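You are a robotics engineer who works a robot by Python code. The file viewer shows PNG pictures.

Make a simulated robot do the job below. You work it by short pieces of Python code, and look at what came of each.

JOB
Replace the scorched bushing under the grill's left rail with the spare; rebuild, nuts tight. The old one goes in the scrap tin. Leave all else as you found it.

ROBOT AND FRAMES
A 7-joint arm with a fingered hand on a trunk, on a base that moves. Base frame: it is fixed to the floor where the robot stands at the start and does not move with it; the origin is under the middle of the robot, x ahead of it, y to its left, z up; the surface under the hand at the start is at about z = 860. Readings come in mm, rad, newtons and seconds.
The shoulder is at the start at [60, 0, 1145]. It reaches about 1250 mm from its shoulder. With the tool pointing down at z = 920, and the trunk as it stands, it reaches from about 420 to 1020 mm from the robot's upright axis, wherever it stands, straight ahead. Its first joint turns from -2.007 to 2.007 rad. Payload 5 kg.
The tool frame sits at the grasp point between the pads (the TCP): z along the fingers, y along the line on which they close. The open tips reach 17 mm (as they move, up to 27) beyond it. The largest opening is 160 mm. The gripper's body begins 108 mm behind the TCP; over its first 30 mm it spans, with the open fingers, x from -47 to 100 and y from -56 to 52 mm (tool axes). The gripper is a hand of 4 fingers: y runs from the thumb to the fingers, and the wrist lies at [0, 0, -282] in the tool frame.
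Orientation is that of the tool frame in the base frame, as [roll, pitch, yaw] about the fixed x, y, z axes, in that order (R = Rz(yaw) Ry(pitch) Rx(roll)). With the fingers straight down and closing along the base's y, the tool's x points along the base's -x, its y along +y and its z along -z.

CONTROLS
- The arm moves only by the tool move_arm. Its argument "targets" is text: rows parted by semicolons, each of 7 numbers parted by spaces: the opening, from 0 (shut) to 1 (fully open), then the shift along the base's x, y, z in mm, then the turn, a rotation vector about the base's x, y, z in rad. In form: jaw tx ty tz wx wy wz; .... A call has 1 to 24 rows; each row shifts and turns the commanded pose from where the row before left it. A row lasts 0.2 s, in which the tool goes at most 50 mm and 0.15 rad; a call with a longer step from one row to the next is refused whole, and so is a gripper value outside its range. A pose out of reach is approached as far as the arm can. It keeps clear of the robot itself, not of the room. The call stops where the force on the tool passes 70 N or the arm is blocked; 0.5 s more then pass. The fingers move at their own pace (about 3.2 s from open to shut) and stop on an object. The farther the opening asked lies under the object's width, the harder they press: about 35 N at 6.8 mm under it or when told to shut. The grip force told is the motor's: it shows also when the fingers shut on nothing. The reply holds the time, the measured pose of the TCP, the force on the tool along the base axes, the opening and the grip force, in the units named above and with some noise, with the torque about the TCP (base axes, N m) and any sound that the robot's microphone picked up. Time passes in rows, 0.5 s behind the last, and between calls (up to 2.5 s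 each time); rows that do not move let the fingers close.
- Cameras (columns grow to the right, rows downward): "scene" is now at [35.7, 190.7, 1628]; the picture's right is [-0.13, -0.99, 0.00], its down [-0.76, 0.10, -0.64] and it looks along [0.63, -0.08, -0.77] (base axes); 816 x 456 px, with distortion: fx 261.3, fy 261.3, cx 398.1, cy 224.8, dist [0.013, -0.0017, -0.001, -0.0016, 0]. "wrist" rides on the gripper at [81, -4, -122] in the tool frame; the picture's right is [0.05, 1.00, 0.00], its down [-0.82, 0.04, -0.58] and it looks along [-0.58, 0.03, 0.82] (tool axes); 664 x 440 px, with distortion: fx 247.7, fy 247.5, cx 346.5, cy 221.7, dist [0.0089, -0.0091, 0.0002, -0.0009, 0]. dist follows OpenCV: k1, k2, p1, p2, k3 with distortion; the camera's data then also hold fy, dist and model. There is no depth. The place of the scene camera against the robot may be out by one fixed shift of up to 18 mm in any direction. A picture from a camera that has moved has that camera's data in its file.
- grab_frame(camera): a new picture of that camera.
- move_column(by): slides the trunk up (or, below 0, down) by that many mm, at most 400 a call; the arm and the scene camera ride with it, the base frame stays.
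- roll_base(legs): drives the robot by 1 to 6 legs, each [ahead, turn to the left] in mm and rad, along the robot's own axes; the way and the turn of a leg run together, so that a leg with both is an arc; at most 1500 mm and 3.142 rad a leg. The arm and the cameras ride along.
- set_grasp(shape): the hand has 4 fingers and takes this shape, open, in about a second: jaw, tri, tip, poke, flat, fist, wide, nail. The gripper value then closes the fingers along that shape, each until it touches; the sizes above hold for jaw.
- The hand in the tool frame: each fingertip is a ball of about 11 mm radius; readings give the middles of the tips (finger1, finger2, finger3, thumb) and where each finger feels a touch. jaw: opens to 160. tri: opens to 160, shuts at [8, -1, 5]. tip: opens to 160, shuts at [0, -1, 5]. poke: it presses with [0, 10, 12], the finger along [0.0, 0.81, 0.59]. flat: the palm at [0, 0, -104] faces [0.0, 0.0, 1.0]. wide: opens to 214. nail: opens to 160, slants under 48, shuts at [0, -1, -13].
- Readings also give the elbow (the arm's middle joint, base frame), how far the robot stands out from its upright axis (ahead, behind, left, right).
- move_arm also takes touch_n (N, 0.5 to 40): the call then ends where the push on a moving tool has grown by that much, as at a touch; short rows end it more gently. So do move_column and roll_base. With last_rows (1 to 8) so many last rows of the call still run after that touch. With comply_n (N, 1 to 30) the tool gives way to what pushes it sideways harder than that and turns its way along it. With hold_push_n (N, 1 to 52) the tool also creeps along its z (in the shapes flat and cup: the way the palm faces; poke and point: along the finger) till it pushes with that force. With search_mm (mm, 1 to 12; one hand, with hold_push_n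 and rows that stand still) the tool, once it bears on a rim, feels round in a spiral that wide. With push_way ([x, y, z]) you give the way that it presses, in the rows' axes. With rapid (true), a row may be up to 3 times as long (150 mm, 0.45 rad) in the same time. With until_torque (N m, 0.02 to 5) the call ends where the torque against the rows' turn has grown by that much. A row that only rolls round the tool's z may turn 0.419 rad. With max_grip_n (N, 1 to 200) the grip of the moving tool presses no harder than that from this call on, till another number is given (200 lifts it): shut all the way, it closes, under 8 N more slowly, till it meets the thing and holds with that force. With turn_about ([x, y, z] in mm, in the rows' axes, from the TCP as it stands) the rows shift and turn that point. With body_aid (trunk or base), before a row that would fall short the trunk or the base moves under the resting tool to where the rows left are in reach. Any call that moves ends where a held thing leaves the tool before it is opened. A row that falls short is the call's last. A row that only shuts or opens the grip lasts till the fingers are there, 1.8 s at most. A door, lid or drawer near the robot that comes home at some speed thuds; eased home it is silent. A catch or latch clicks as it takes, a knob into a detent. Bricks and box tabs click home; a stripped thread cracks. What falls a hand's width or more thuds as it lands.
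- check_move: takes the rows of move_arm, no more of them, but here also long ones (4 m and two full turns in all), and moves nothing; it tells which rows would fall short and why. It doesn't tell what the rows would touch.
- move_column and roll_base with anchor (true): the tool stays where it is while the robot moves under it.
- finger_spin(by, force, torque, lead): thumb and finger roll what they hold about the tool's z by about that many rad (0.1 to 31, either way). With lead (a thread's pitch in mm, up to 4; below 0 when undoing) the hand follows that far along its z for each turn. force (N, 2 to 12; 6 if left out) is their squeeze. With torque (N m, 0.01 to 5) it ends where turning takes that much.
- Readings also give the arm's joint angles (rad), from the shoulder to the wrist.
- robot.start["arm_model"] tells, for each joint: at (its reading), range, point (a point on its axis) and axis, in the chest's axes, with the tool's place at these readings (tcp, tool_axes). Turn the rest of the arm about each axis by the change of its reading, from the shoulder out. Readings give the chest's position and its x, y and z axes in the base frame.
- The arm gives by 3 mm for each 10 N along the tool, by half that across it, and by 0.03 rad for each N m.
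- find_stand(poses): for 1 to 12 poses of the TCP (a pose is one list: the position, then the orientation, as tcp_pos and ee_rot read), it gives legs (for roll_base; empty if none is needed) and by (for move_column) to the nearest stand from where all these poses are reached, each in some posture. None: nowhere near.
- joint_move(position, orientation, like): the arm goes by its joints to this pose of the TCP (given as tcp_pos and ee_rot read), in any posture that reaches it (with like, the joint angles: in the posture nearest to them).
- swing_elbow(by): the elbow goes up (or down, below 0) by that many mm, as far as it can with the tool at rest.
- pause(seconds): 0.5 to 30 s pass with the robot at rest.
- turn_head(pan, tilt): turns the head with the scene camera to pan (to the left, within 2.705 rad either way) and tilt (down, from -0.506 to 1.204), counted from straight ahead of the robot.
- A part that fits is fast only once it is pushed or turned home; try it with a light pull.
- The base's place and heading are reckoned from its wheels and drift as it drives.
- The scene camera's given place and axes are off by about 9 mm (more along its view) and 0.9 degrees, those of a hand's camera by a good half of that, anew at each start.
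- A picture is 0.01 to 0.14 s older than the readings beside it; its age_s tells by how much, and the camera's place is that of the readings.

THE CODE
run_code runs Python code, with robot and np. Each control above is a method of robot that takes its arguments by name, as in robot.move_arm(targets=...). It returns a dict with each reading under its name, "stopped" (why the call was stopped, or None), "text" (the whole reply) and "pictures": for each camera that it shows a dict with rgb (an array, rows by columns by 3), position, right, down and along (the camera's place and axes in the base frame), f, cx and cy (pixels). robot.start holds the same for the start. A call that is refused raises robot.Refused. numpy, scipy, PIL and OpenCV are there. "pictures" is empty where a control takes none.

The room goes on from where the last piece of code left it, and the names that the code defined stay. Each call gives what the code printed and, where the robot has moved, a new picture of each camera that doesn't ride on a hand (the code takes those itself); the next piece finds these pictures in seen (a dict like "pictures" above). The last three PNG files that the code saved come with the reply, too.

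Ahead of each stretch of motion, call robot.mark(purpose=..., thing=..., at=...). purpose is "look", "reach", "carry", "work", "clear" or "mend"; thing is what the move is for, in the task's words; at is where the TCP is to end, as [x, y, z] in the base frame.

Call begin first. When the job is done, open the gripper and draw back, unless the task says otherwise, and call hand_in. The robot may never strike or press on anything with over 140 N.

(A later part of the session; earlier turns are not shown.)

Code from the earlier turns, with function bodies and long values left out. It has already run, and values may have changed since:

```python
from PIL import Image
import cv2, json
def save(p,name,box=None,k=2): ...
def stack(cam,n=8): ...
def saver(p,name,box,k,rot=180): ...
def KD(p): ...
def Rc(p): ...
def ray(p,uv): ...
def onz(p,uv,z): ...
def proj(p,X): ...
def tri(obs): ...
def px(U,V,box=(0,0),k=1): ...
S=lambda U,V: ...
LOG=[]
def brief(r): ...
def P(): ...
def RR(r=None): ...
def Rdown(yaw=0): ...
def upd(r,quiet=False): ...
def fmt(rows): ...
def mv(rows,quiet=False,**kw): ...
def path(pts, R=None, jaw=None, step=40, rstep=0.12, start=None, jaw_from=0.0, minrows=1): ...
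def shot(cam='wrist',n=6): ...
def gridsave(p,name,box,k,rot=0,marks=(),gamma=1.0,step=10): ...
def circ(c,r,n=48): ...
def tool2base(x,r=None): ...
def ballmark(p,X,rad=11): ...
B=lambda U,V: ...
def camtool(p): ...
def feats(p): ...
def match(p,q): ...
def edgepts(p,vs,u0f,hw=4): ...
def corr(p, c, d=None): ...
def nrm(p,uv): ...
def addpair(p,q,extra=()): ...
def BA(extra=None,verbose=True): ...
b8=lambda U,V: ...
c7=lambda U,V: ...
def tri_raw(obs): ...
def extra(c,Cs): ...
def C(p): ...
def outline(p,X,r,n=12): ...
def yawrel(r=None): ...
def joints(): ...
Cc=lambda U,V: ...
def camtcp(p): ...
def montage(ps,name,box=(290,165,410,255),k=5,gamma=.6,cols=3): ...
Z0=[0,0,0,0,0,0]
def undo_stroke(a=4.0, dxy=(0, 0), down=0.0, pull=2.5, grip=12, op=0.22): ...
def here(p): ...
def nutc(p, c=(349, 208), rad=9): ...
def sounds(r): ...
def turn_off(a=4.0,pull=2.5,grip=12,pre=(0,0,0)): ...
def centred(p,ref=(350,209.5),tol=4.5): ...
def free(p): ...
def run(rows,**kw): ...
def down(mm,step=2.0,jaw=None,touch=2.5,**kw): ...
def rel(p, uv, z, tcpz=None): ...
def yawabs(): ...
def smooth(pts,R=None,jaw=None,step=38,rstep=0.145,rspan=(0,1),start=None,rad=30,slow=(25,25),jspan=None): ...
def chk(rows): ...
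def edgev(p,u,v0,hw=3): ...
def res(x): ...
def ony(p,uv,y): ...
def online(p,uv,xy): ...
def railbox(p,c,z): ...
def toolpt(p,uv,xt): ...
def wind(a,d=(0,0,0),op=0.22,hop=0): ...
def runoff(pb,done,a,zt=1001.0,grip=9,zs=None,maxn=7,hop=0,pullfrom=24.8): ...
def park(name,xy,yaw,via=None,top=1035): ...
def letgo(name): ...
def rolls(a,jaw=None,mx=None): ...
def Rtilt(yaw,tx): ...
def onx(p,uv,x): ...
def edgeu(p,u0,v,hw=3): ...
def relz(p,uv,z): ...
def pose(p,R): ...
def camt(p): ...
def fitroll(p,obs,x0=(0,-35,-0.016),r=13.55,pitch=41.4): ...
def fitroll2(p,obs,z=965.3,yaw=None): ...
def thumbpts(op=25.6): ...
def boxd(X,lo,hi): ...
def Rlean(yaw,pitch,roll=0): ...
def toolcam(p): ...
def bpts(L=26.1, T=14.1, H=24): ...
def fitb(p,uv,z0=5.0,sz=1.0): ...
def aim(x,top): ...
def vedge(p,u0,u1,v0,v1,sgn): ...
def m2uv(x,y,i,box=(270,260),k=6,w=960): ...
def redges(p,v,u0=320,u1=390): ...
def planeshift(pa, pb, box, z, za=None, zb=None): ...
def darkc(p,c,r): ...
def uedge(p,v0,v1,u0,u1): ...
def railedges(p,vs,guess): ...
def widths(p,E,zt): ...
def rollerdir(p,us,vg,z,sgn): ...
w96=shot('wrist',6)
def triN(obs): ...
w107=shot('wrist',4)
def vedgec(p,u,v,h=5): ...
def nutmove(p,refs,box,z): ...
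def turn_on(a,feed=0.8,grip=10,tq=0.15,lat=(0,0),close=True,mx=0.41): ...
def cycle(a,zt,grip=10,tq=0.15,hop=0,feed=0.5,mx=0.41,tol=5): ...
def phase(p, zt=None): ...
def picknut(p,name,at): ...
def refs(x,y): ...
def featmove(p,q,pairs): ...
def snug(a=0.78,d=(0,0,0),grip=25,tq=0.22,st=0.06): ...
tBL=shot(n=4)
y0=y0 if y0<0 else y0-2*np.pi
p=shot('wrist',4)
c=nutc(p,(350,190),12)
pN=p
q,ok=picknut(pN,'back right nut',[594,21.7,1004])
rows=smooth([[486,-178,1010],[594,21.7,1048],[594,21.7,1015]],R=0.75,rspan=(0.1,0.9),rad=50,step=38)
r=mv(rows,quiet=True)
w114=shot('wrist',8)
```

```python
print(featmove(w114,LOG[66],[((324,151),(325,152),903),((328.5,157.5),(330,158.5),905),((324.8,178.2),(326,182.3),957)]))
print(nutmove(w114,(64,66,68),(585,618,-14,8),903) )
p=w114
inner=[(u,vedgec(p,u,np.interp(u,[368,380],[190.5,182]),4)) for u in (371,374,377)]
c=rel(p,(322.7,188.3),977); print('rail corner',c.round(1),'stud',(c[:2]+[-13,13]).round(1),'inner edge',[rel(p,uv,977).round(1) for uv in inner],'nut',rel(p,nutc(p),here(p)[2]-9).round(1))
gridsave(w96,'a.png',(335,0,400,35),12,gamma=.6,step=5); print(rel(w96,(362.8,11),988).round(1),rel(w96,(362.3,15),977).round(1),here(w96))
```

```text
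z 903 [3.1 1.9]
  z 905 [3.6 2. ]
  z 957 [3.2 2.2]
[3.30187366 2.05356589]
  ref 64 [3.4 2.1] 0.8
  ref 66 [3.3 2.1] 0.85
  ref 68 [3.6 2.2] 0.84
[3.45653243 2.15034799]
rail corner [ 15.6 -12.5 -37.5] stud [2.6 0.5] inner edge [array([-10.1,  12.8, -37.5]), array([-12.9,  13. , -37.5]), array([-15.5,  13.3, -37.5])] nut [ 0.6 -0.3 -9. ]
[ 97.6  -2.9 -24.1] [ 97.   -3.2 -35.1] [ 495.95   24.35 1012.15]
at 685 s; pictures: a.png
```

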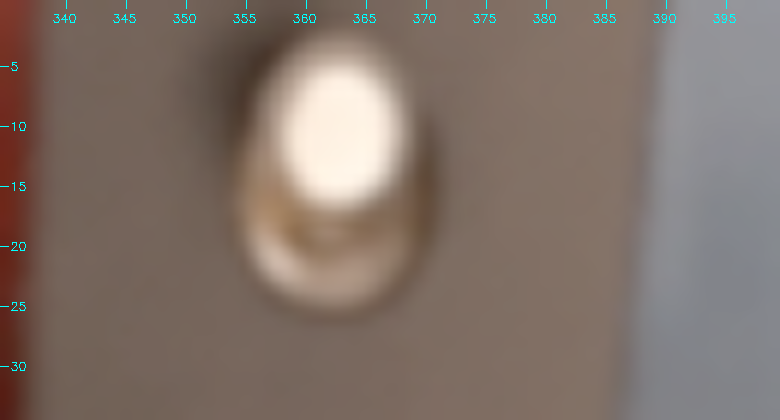

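```python
robot.mark(purpose='work',thing='back right nut (start it on its stud and screw it down)',at=[595.2,24.8,1000])
r=mv([[0,1.3,0.7,-2,0,0,0],[0,1.1,0.5,-2.2,0,0,0]],touch_n=2,quiet=True)
w115=shot('wrist',8); print(here(w115),r['stopped']); m=nutmove(w115,(64,66,68),(585,618,-14,8),903); print(m)
montage([w115,LOG[66]],'m.png',box=(300,130,400,240),k=8,gamma=.7)
```

```text
[ 594.7    23.25 1010.6 ] None
  ref 64 [1.9 1. ] 0.84
  ref 66 [1.8 1.5] 0.84
  ref 68 [2.1 1.7] 0.87
[1.95217118 1.3878503 ]
at 686 s; pictures: scene, m.png
```

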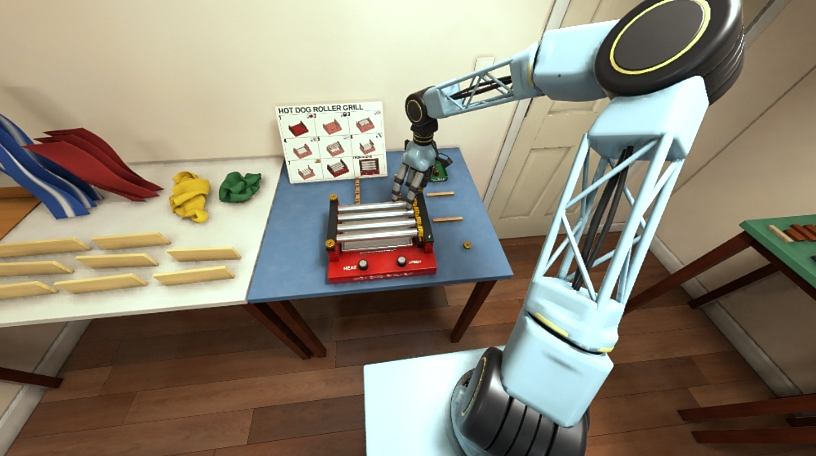

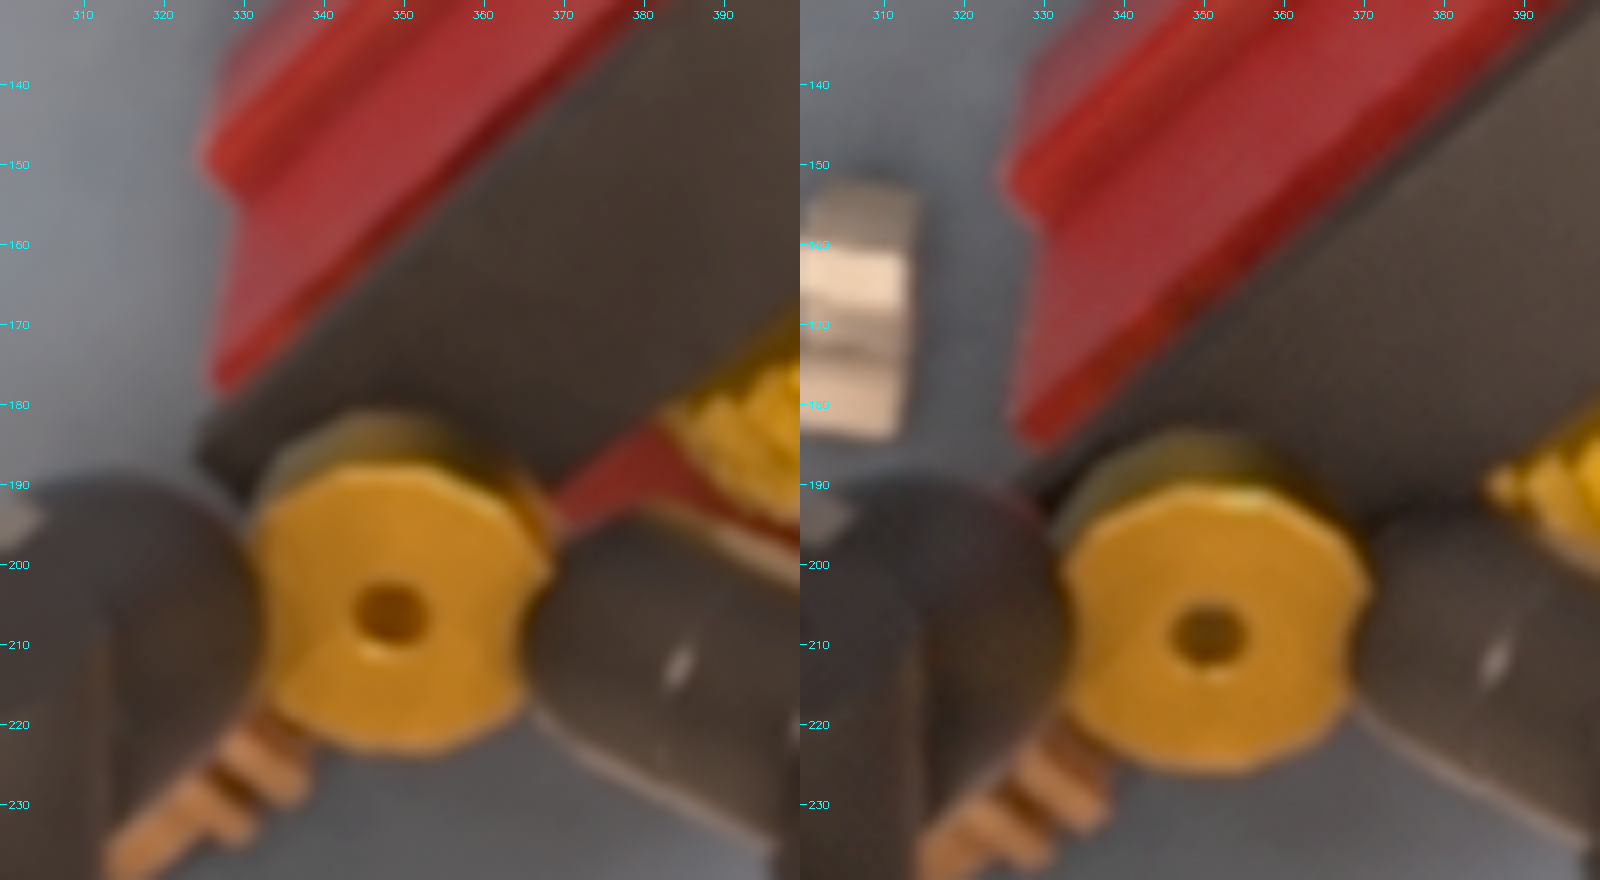

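```python
p=w115; c=rel(p,(323.8,186.7),976.5); m2=c[:2]+[-13+.6,13+.3]-rel(p,nutc(p),here(p)[2]-9)[:2]; print('rail-based',m2.round(1))
mm=(m+m2)/2*0.85; print(mm)
r=mv([[0,mm[0],mm[1],0,0,0,0]]+[[0,0,0,-1.2,0,0,0]]*8,touch_n=2)
w116=shot('wrist',6); print(here(w116),nutc(w116)); print(nutmove(w116,(64,66,68),(585,618,-14,8),903))
montage([w116,LOG[66]],'m.png',box=(300,130,400,240),k=8,gamma=.7)
```

```text
rail-based [-0.5 -0.2]
[0.62775438 0.51449255]
stopped=stopped in row 7: the force on the tool changed by as much as was asked; the commanded pose now lies on the row's line, as far along as the tool got | time=687.9 | tcp_pos=[595.6, 24.0, 1006.9] | ee_rot=[3.141, -0.013, -2.397] | contact_force=[0.8, -1.9, -1.2] | moment=[-0.01, -0.03, 0.0] | finger_gap=22.3 | finger_force=11.9
    fingertips: [[30.1, 94.2, 3.4], [-0.6, 18.4, 4.6], [-29.9, 94.2, 4.8], [0.2, -24.3, 4.3]] ; touch: [-, [0.8, 9.9, 6.4], -, [0.5, -14.9, 6.8]] ; joints allow a turn about the tool's z of: [6.109, -1.571]
[ 595.6   24.3 1006.5] [348.07556032 205.713546  ]
  ref 64 [1.6 1.8] 0.84
  ref 66 [0.9 1.9] 0.88
  ref 68 [1.3 2. ] 0.87
[1.23008953 1.88758702]
at 688 s; pictures: scene, m.png
```

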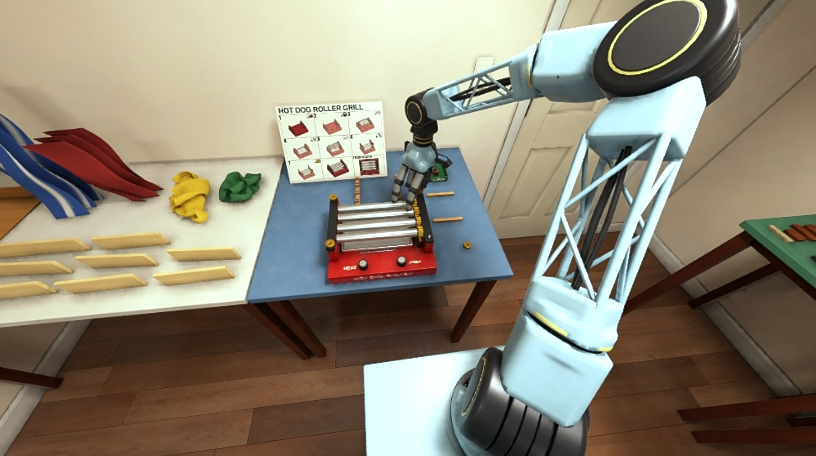

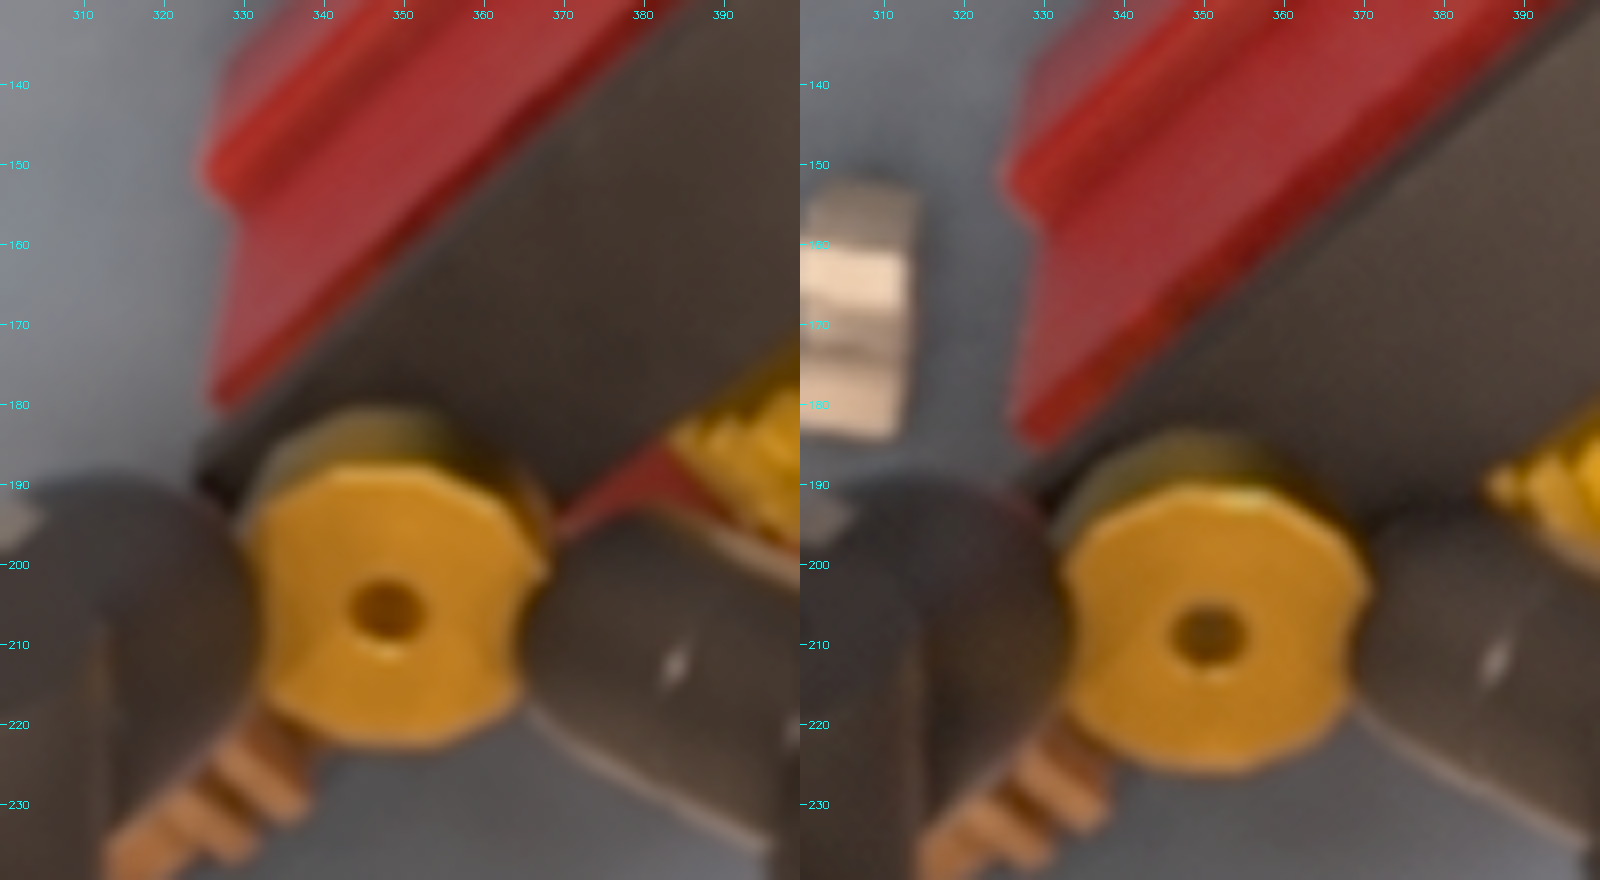

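```python
r=mv([[0,0.2,-0.7,0,0.005,0.005,0]]+[[0,0,0,-1.0,0,0,0]]*5,touch_n=2.5)
w117=shot('wrist',6); print(here(w117),nutc(w117)); print(nutmove(w117,(64,66,68),(585,618,-14,8),903))
montage([w117,LOG[68]],'m.png',box=(300,150,400,240),k=8,gamma=.7)
```

```text
stopped=stopped in row 3: the force on the tool changed by as much as was asked; the commanded pose now lies on the row's line, as far along as the tool got | time=689.0 | tcp_pos=[596.4, 22.7, 1006.2] | ee_rot=[3.132, -0.011, -2.396] | contact_force=[-0.2, -0.4, -1.2] | moment=[-0.06, -0.03, 0.02] | finger_gap=22.4 | finger_force=12.2
    fingertips: [[30.1, 94.2, 3.4], [-0.6, 19.7, 6.0], [-29.9, 94.2, 4.8], [0.4, -22.6, 3.6]] ; touch: [-, [-0.3, 11.0, 6.4], -, [0.0, -13.7, 8.4]] ; joints allow a turn about the tool's z of: [6.109, -1.571]
[ 596.2   22.9 1005.9] [348.48238773 205.34149372]
  ref 64 [1.4 2.1] 0.89
  ref 66 [0.7 2.2] 0.89
  ref 68 [1.6 2.8] 0.9
[1.2401497  2.39363097]
at 689 s; pictures: scene, m.png
```

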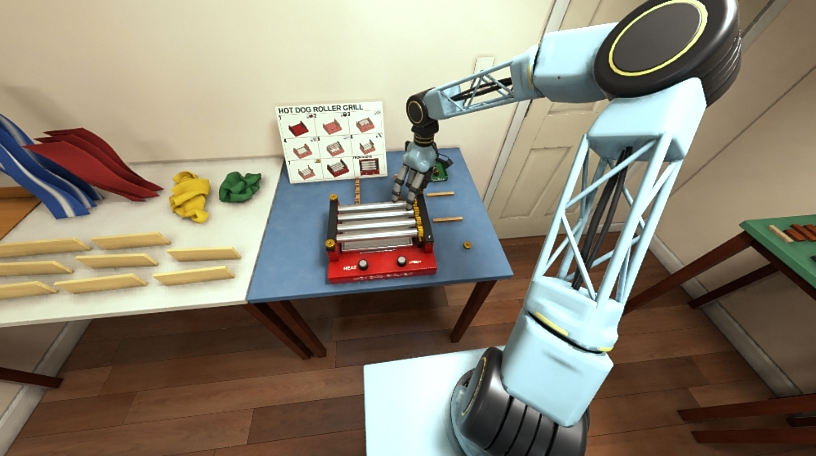

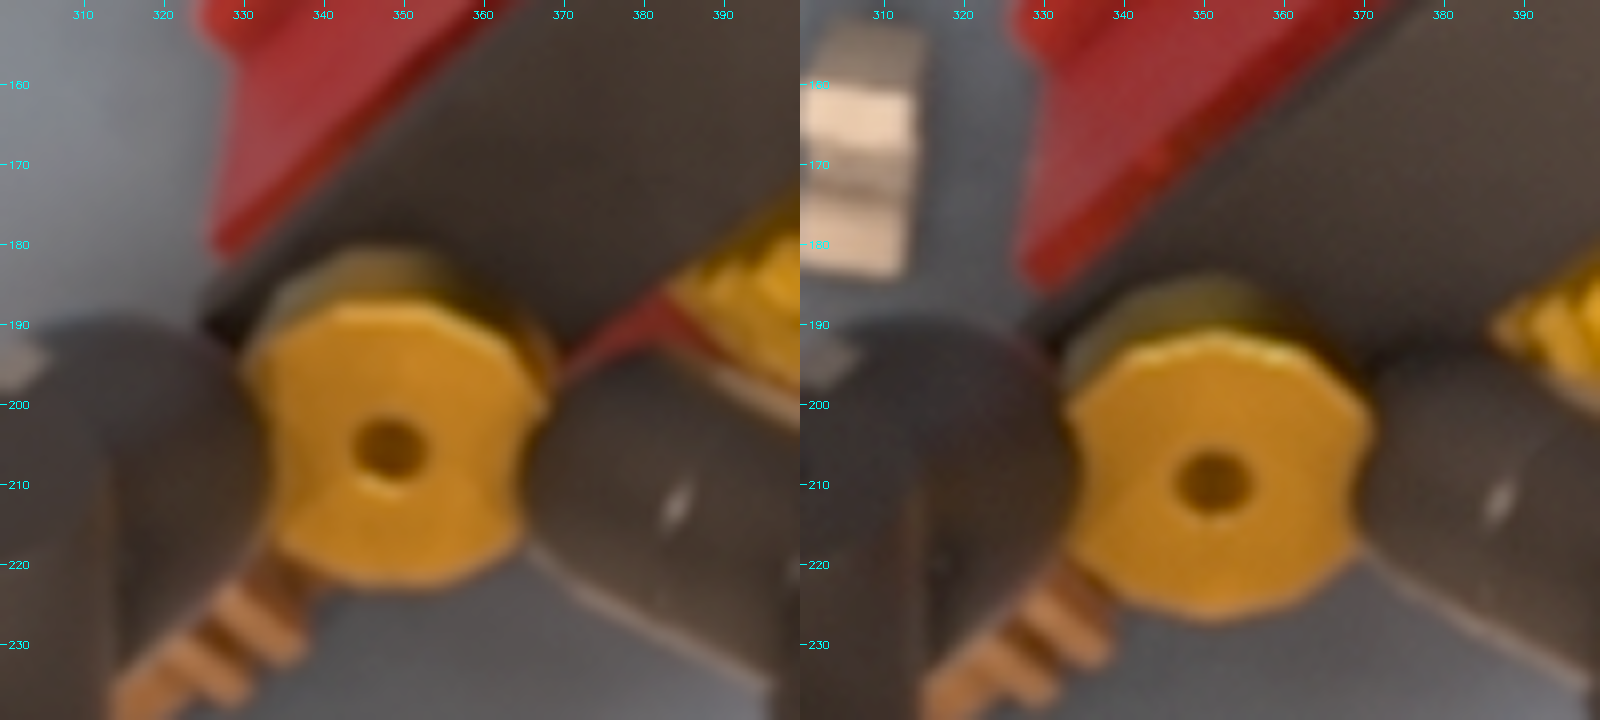

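```python
w=(Rdown(yawabs())*RR().inv()).as_rotvec(); w[2]=0; print(w.round(3))
r=mv([[0.19,*Z0],[0.19,0,0.3,-2.5,w[0]*.8,w[1]*.8,0]],touch_n=3)
w118=shot('wrist',6); print(here(w118),nutc(w118))
montage([w118,LOG[68]],'m.png',box=(300,150,400,240),k=8,gamma=.7)
```

```text
[ 0.    -0.015  0.   ]
stopped=None | time=690.8 | tcp_pos=[594.6, 23.7, 1002.9] | ee_rot=[3.136, -0.008, -2.396] | contact_force=[-0.2, 0.3, 0.4] | moment=[0.05, -0.02, -0.03] | finger_gap=29.3 | finger_force=0.1
    fingertips: [[30.2, 120.6, -12.0], [0.4, 26.0, 6.7], [-29.8, 121.2, -12.6], [0.0, -27.6, 4.2]] ; joints allow a turn about the tool's z of: [6.109, -1.571]
[ 595.45   23.25 1003.45] [350.54608136 205.89906609]
at 691 s; pictures: scene, m.png
```

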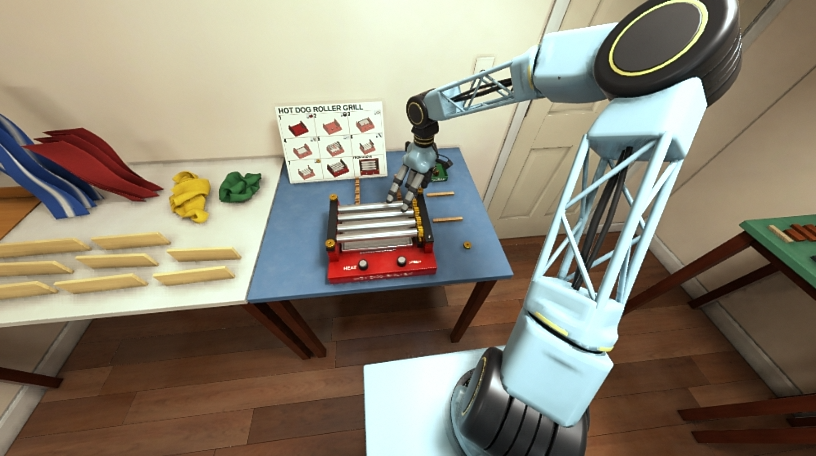

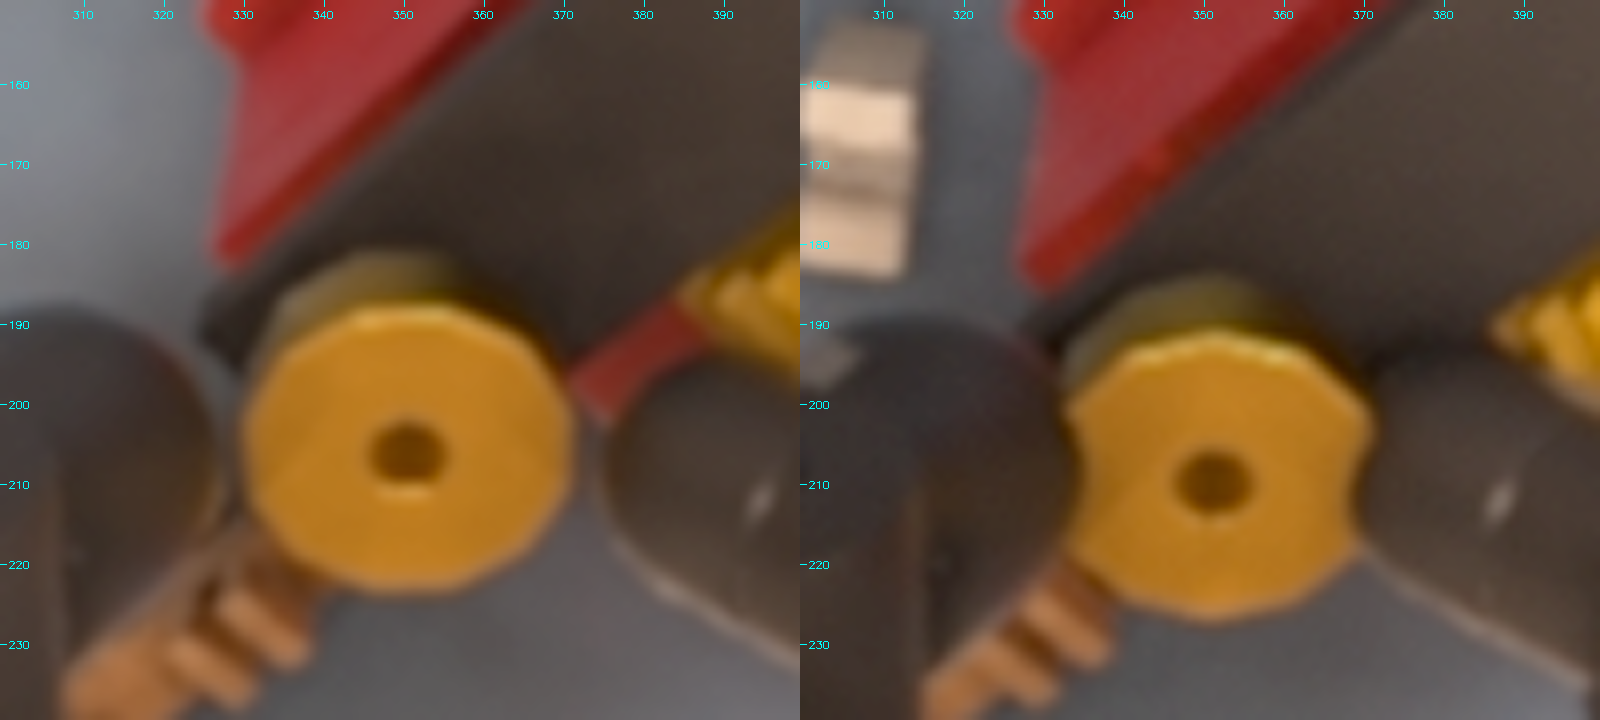

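```python
NP=[w118]; r=mv([[0.19,0,0,-1.0,0,0,0]],quiet=True)
p=turn_on(4.5,feed=0.8,grip=10,tq=0.1); NP.append(p); TOT=4.5
ok=not p['r']['stopped'] and p['r']['finger_gap']>15
for zt in (1001.2,1000.5):
    if not ok: break
    ok=cycle(4.5,zt,tq=0.1,hop=4); TOT+=4.5; print(TOT,yawabs())
montage(NP[-6:],'m.png',box=(310,175,390,240),k=7)
```

```text
turned: j7 2.178 at [ 594.9   23.8 1002.2] f [-3.7, -2.8, 0.6] M [-0.04, 0.05, 0.0] gap 19.8 9.7 nut [352.6 207.2] stop None []
  wound: yaw 0.75 j7 -1.724 at [ 594.4   24.5 1001.6] f [0.0, 0.0, -0.6] nut [348.5 207.4] stop None []
  turned: j7 2.173 at [ 594.6   23.5 1001.1] f [-1.2, -2.1, -0.5] M [-0.02, 0.04, 0.03] gap 20.1 9.8 nut [351.7 208.1] stop None []
9.0 -3.763592653589793
  wound: yaw 0.75 j7 -1.735 at [ 596.2   23.6 1000.2] f [1.5, 0.0, 1.0] nut [350.2 205.8] stop None []
  turned: j7 2.155 at [593.2  24.2 999. ] f [-5.2, -0.6, -0.8] M [-0.08, 0.03, 0.0] gap 22.3 9.7 nut [352.  206.8] stop None []
13.5 -3.751592653589793
at 714 s; pictures: scene, m.png
```

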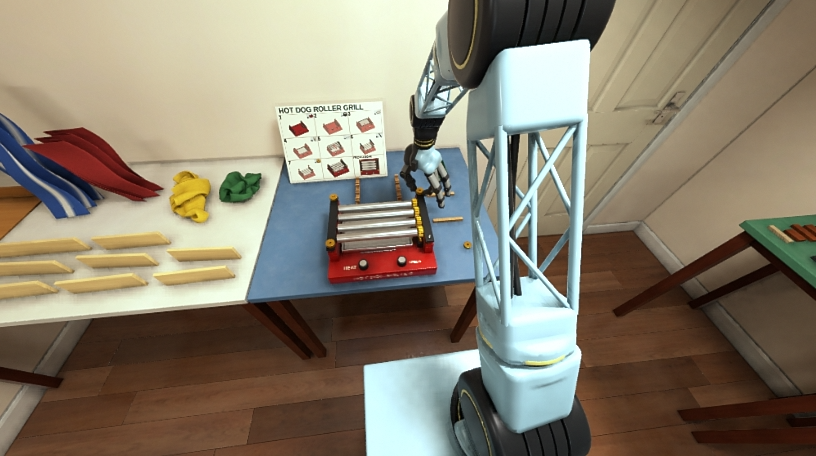

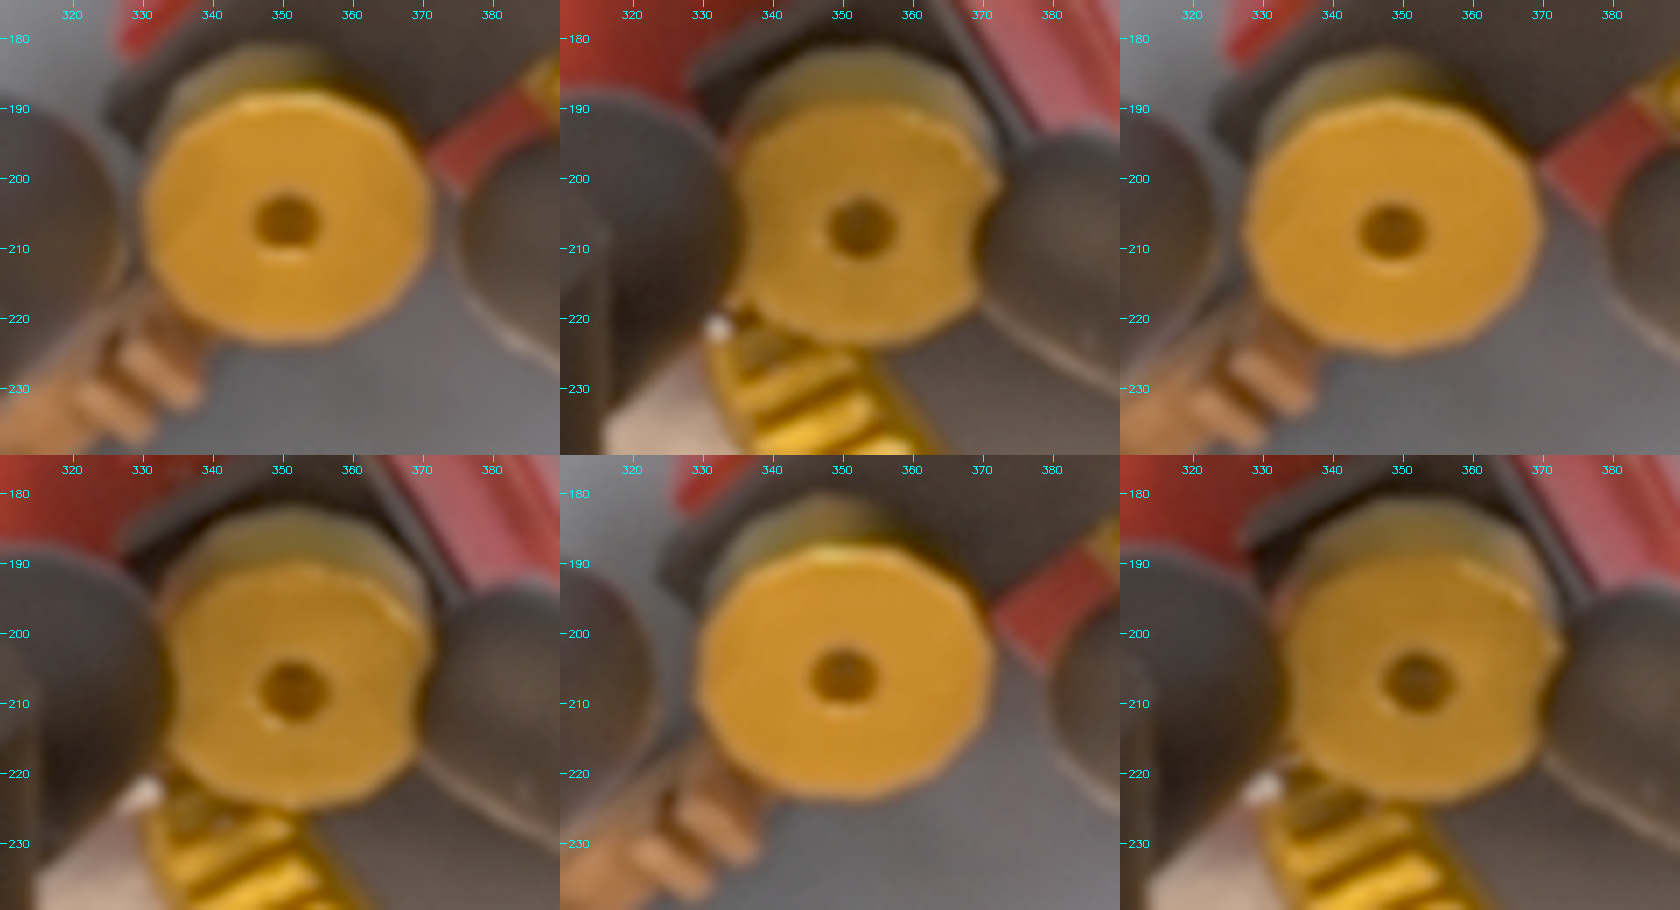

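```python
def holes(ps,name='m.png',k=12,h=10):
    ims=[]
    for p in ps:
        c=nutc(p); M=np.array([[k,0,k*h-k*c[0]],[0,k,k*h-k*c[1]]],float); a=cv2.warpAffine(p['rgb'],M,(2*h*k,2*h*k),flags=cv2.INTER_CUBIC).astype(float)
        a=a/np.median(a[:20].reshape(-1,3),0)[0]*200; ims.append(np.clip(a*[1,1.1,1.6],0,255).astype(np.uint8))
    return np.hstack(ims)
A=holes([LOG[i] for i in (69,67,65,63,61,59)]); B=holes([NP[1],NP[3],NP[5],NP[0],NP[2],NP[4]])
Image.fromarray(np.vstack([A,B])).save('m.png')
montage([NP[5],LOG[65],LOG[69]],'m2.png',box=(300,165,400,250),k=6)
```

```text
at 714 s; pictures: m.png, m2.png
```

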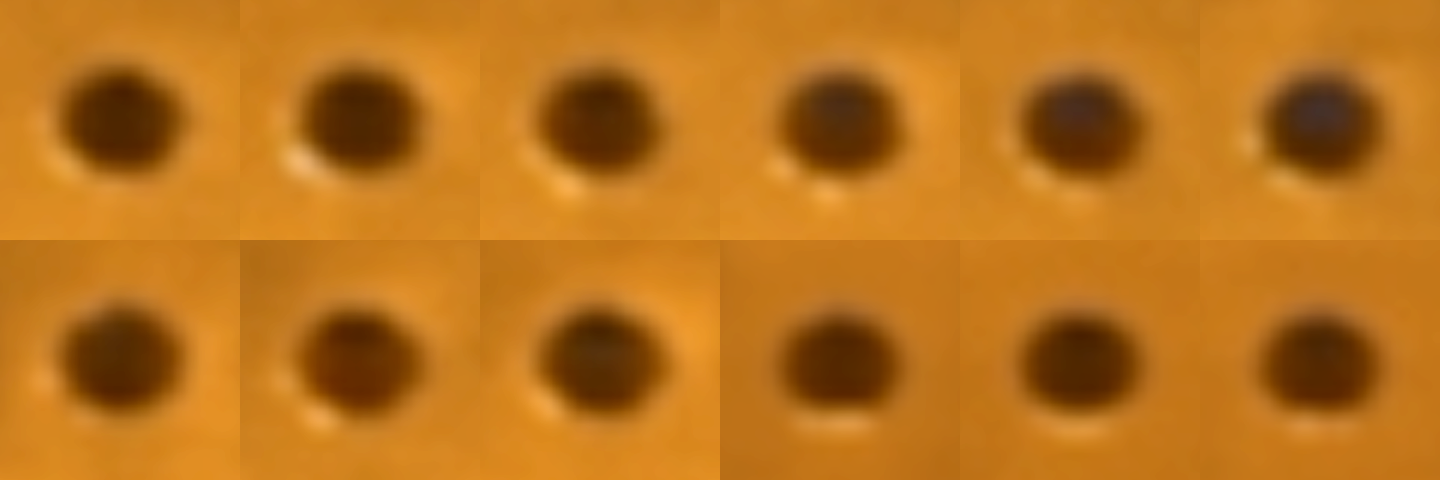

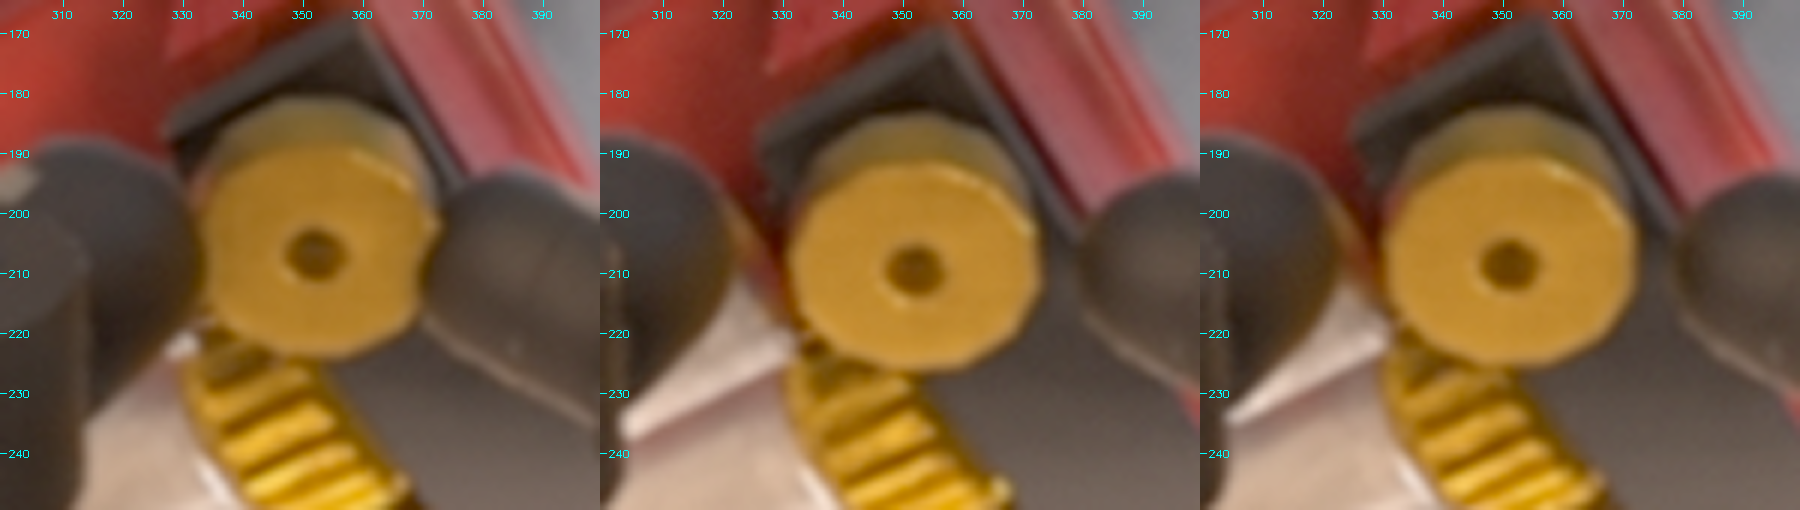

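```python
def cycle(a,zt,grip=10,tq=0.15,hop=0,feed=0.5,mx=0.41,tol=5,b=None,kf=0.06):
    pb=NP[-1]
    f=np.array(pb['r']['contact_force']); dz=np.clip(zt+feed-here(pb)[2],-1.2,1.2)
    pa=wind(a,np.r_[np.clip(kf*f[:2],-.35,.35),dz],hop=hop); NP.append(pa)
    if not centred(pa,(350,207),tol): print('not centred'); return False
    y0=yawabs(); b=b or a
    pb=turn_on(b,feed=feed,grip=grip,tq=tq,mx=mx); NP.append(pb)
    global TOT
    t=(y0-yawabs())%(2*np.pi); TOT+=t; print('   total',round(TOT,1),'yaw',round(yawabs(),2))
    return not pb['r']['stopped'] and pb['r']['finger_gap']>15
for zt,tq in ((999.6,0.06),(999.3,0.05),(999.2,0.045)):
    ok=cycle(4.5,zt,grip=12,tq=tq,hop=4,feed=0.2,mx=0.41 if tq>0.046 else 0.3)
    if not ok: break
montage(NP[-6:],'m.png',box=(310,175,390,240),k=7)
```

```text
wound: yaw 0.75 j7 -1.74 at [ 595.6   23.  1000.6] f [0.8, -0.1, -0.8] nut [348.8 206.3] stop None []
  turned: j7 2.152 at [ 594.9   23.5 1000.8] f [-3.7, -1.5, 0.0] M [-0.04, 0.01, 0.05] gap 21.1 11.9 nut [350.9 207.2] stop None []
   total 18.0 yaw -3.76
  wound: yaw 0.75 j7 -1.744 at [594.4  23.3 999.7] f [0.9, -0.5, 0.3] nut [349.1 207.3] stop None []
  turned: j7 2.152 at [595.   23.2 999.2] f [-2.7, -2.2, -0.3] M [-0.04, 0.02, 0.0] gap 21.7 11.9 nut [351.9 207.8] stop None []
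   total 22.5 yaw -3.76
  wound: yaw 0.75 j7 -1.747 at [ 595.    24.4 1000.1] f [-0.4, 0.6, 0.1] nut [347.8 206.7] stop None []
  turned: j7 2.135 at [ 593.6   21.5 1000.3] f [0.0, -2.4, 0.1] M [-0.01, -0.05, 0.17] gap 21.8 12.2 nut [350.2 206.8] stop stopped in row 18: the torque grew by the amount asked; the commanded pose is now the measured one []
   total 27.0 yaw -3.75
at 741 s; pictures: scene, m.png
```

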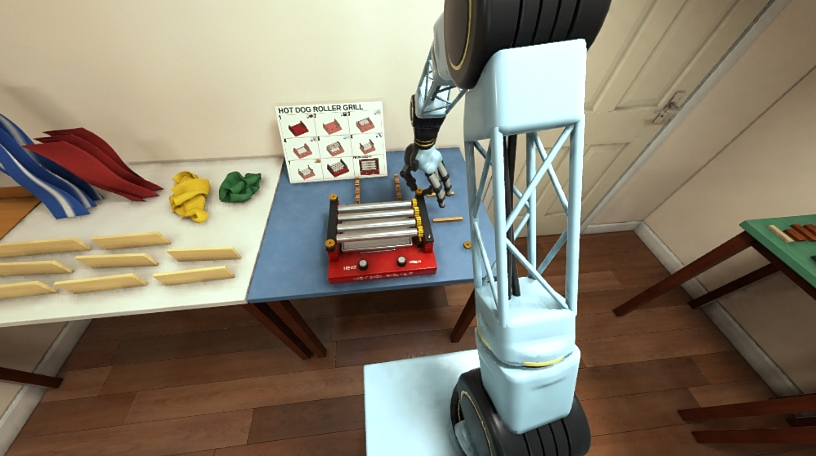

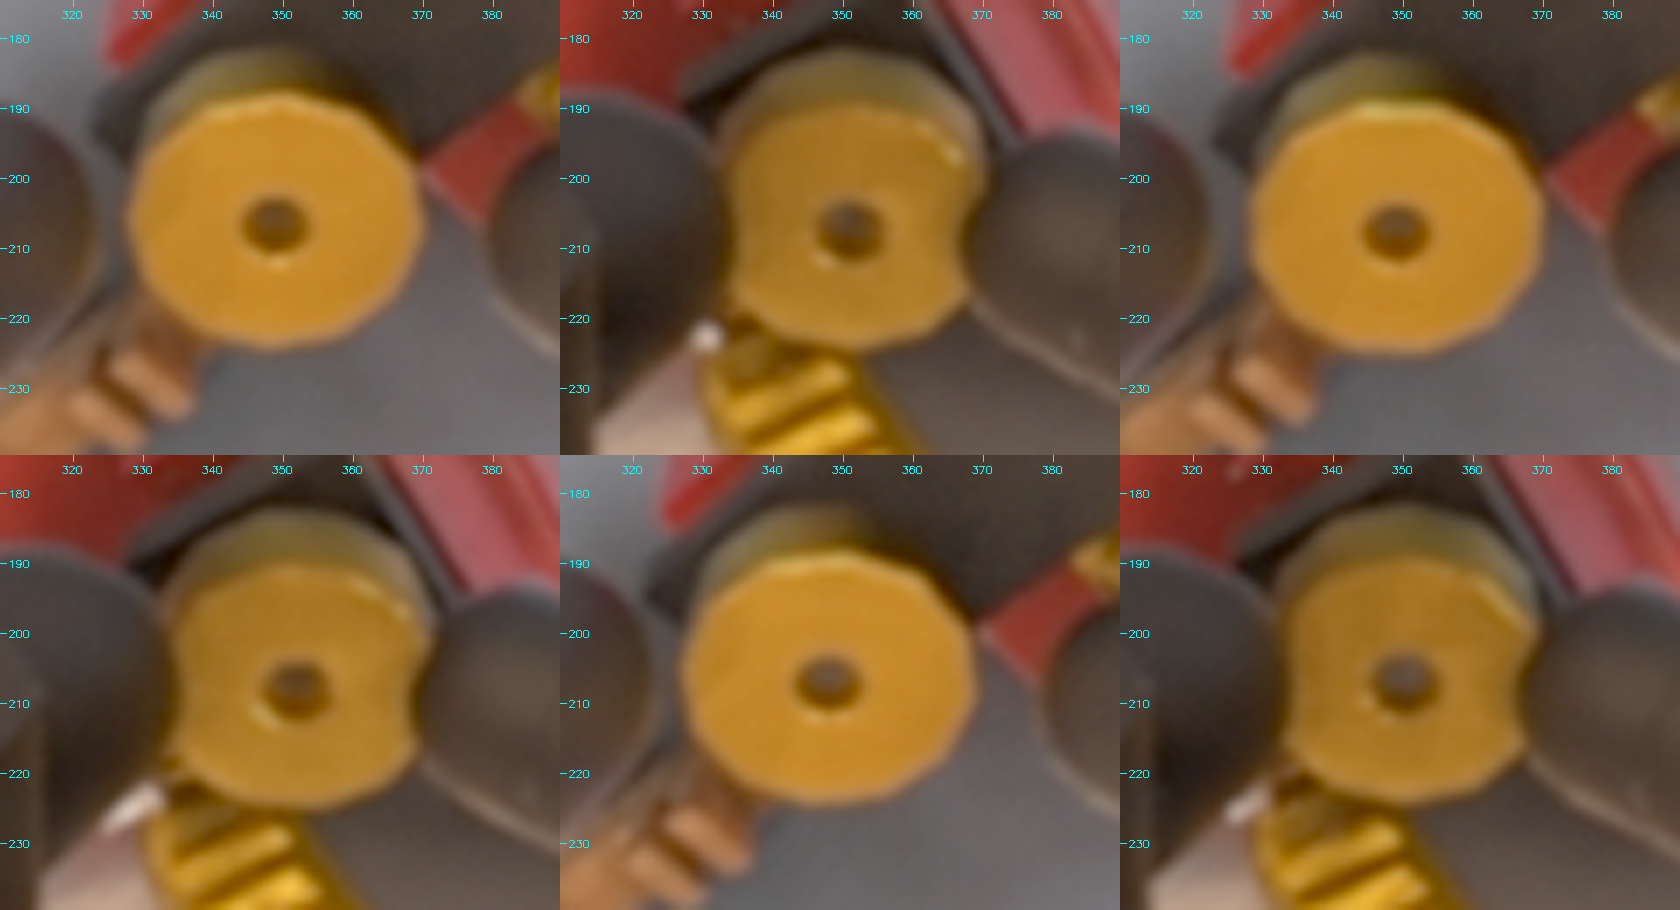

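```python
r=mv([[0.21,*Z0],[0.21,0.3,0.6,0,0,0,0.14],[0.21,0,0,0,0,0,0.38],[0.21,0.3,0.5,-1.5,0,0,0.14],[0.21,0,0,-2.3,0,0,0.14]],touch_n=3,quiet=True); p=shot(n=4); NP.append(p)
d=rel(p,nutc(p),990.3); print(here(p),nutc(p),yawabs(),d.round(1),r['stopped'],r['contact_force'])
if not r['stopped'] and np.abs(d[:2]).max()<2.5:
    dd=RR().apply([0,(nutc(p)[0]-350.6)/1.6,0])*0.7
    p=snug(a=0.6,d=(dd[0],dd[1],np.clip(995.6-here(p)[2],-2,0)))
montage(NP[-2:]+[LOG[59]],'m.png',box=(310,175,390,240),k=7)
```

```text
[594.95  23.7  996.55] [351.60016892 210.49139881] -2.9415926535897934 [-1.5 -1.8 -6.2] None [0.1, -0.3, -0.4]
  grip 21.3 25.0 [-0.1, 1.3, -2.2] [-0.02, -0.04, 0.13] [594.2, 23.1, 994.1]
  snug: turned 0.28 at [595.1  24.  994.3] f [0.7, -0.3, 0.5] M [-0.09, -0.02, 0.27] gap 21.3 24.8 nut [352.1 213. ] phase (-0.041, 0.14) -> (0.24, 0.1) stop stopped in row 6: the torque grew by the amount asked; the commanded pose is now the measured one []
at 749 s; pictures: scene, m.png
```

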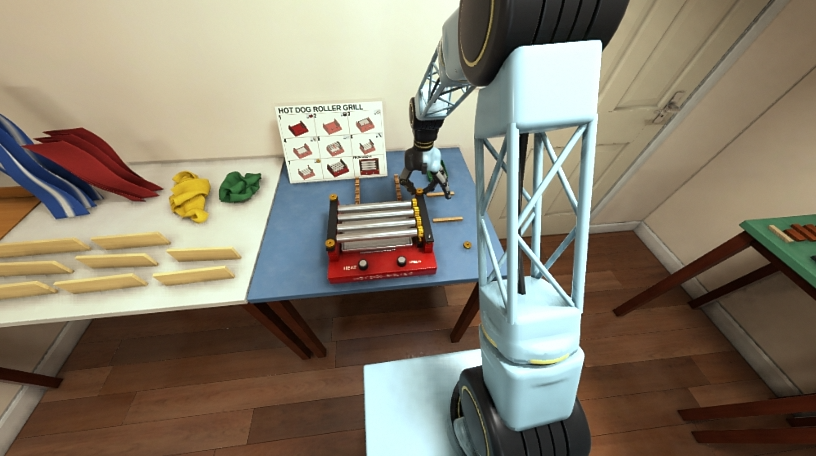

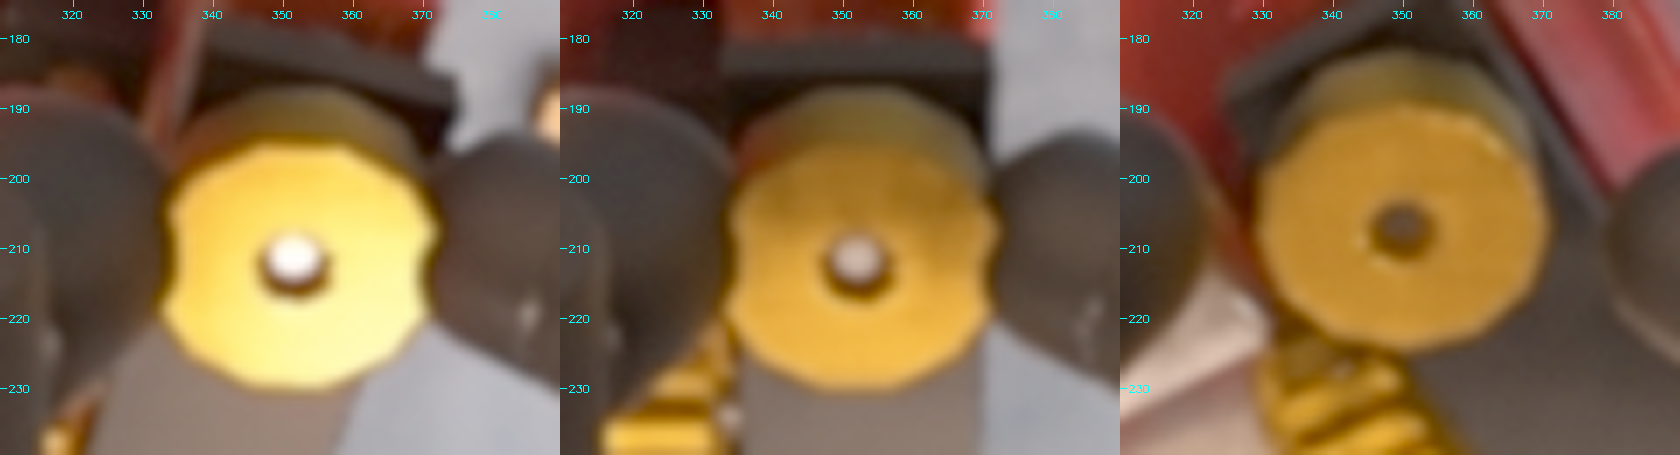

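```python
robot.mark(purpose='clear',thing='back right nut',at=[595,23.5,1020])
r=mv([[0.2,*Z0],[0.2,0,0,7,0,0,0],[0.22,0,0,14,0,0,0]],quiet=True); print(r['contact_force'],sounds(r))
tBR=shot(n=4); print(phase(tBR,26))
robot.mark(purpose='reach',thing='front right nut',at=[429.3,-127.5,879])
y0=yawabs(); y0=y0 if y0<0 else y0-2*np.pi; print(y0)
rows=smooth([[575,0,1035],[432,-126,1030],[429.3,-127,900]],R=yawabs()+(0.9-y0),jaw=0.22,rspan=(0,0.72),rad=45,step=38,rstep=0.149)
print(len(rows)); 
pos=P()+np.cumsum(np.array(rows)[:,1:4],0); yw=y0+np.cumsum(np.array(rows)[:,6]); print(np.c_[pos,yw][-9:].round(2))
chk(rows[:24])
```

```text
[-0.7, -0.3, 0.6] []
(0.26, 0.12)
-3.227592653589793
32
[[ 4.47630e+02 -1.12180e+02  1.02576e+03  2.50000e-01]
 [ 4.42180e+02 -1.16930e+02  1.02112e+03  4.00000e-01]
 [ 4.37740e+02 -1.20780e+02  1.01488e+03  5.50000e-01]
 [ 4.34530e+02 -1.23530e+02  1.00741e+03  6.90000e-01]
 [ 4.32510e+02 -1.25220e+02  9.99220e+02  8.40000e-01]
 [ 4.30860e+02 -1.26420e+02  9.75000e+02  9.00000e-01]
 [ 4.30110e+02 -1.26700e+02  9.38960e+02  9.00000e-01]
 [ 4.29600e+02 -1.26890e+02  9.14540e+02  9.00000e-01]
 [ 4.29300e+02 -1.27000e+02  9.00000e+02  9.00000e-01]]
24 rows: every row is in reach
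at 751 s; pictures: scene
```

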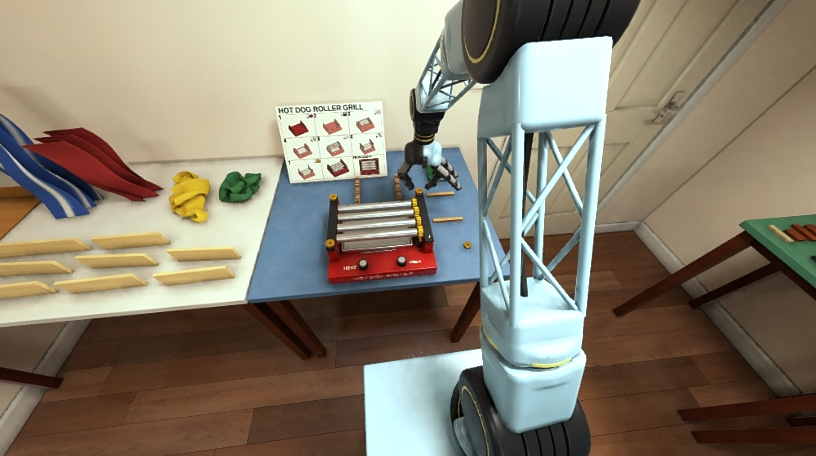

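```python
r=run(rows,quiet=True)
pN=shot('wrist',4); print(here(pN),yawabs(),r['joint angles'],r['stopped']); c=nutc(pN,(350,191),12); d=rel(pN,c,871.3); print(c,d.round(1))
ok=False
if np.linalg.norm(d[:2])<5 and not r['stopped']: q,ok=picknut(pN,'front right nut',[398,24.5,1004])
montage([pN,LOG[-1],w107],'m.png',box=(310,165,390,240),k=7); save(LOG[88],'a.png',k=1.5)
```

```text
[ 429.65 -128.25  900.8 ] 0.8895926535897933 [0.801, 0.545, 0.635, 2.222, -0.627, 0.562, -2.142] None
[350.31243693 190.94639792] [ -0.5   0.5 -29.5]
down [ 427.8 -127.6  881.3] [348.3 206.2] [  1.2   0.4 -10. ] None
held [ 428.1 -128.4  896.8] [349.7 208.5] 22.7 12.4 []
at 762 s; pictures: scene, m.png, a.png
```

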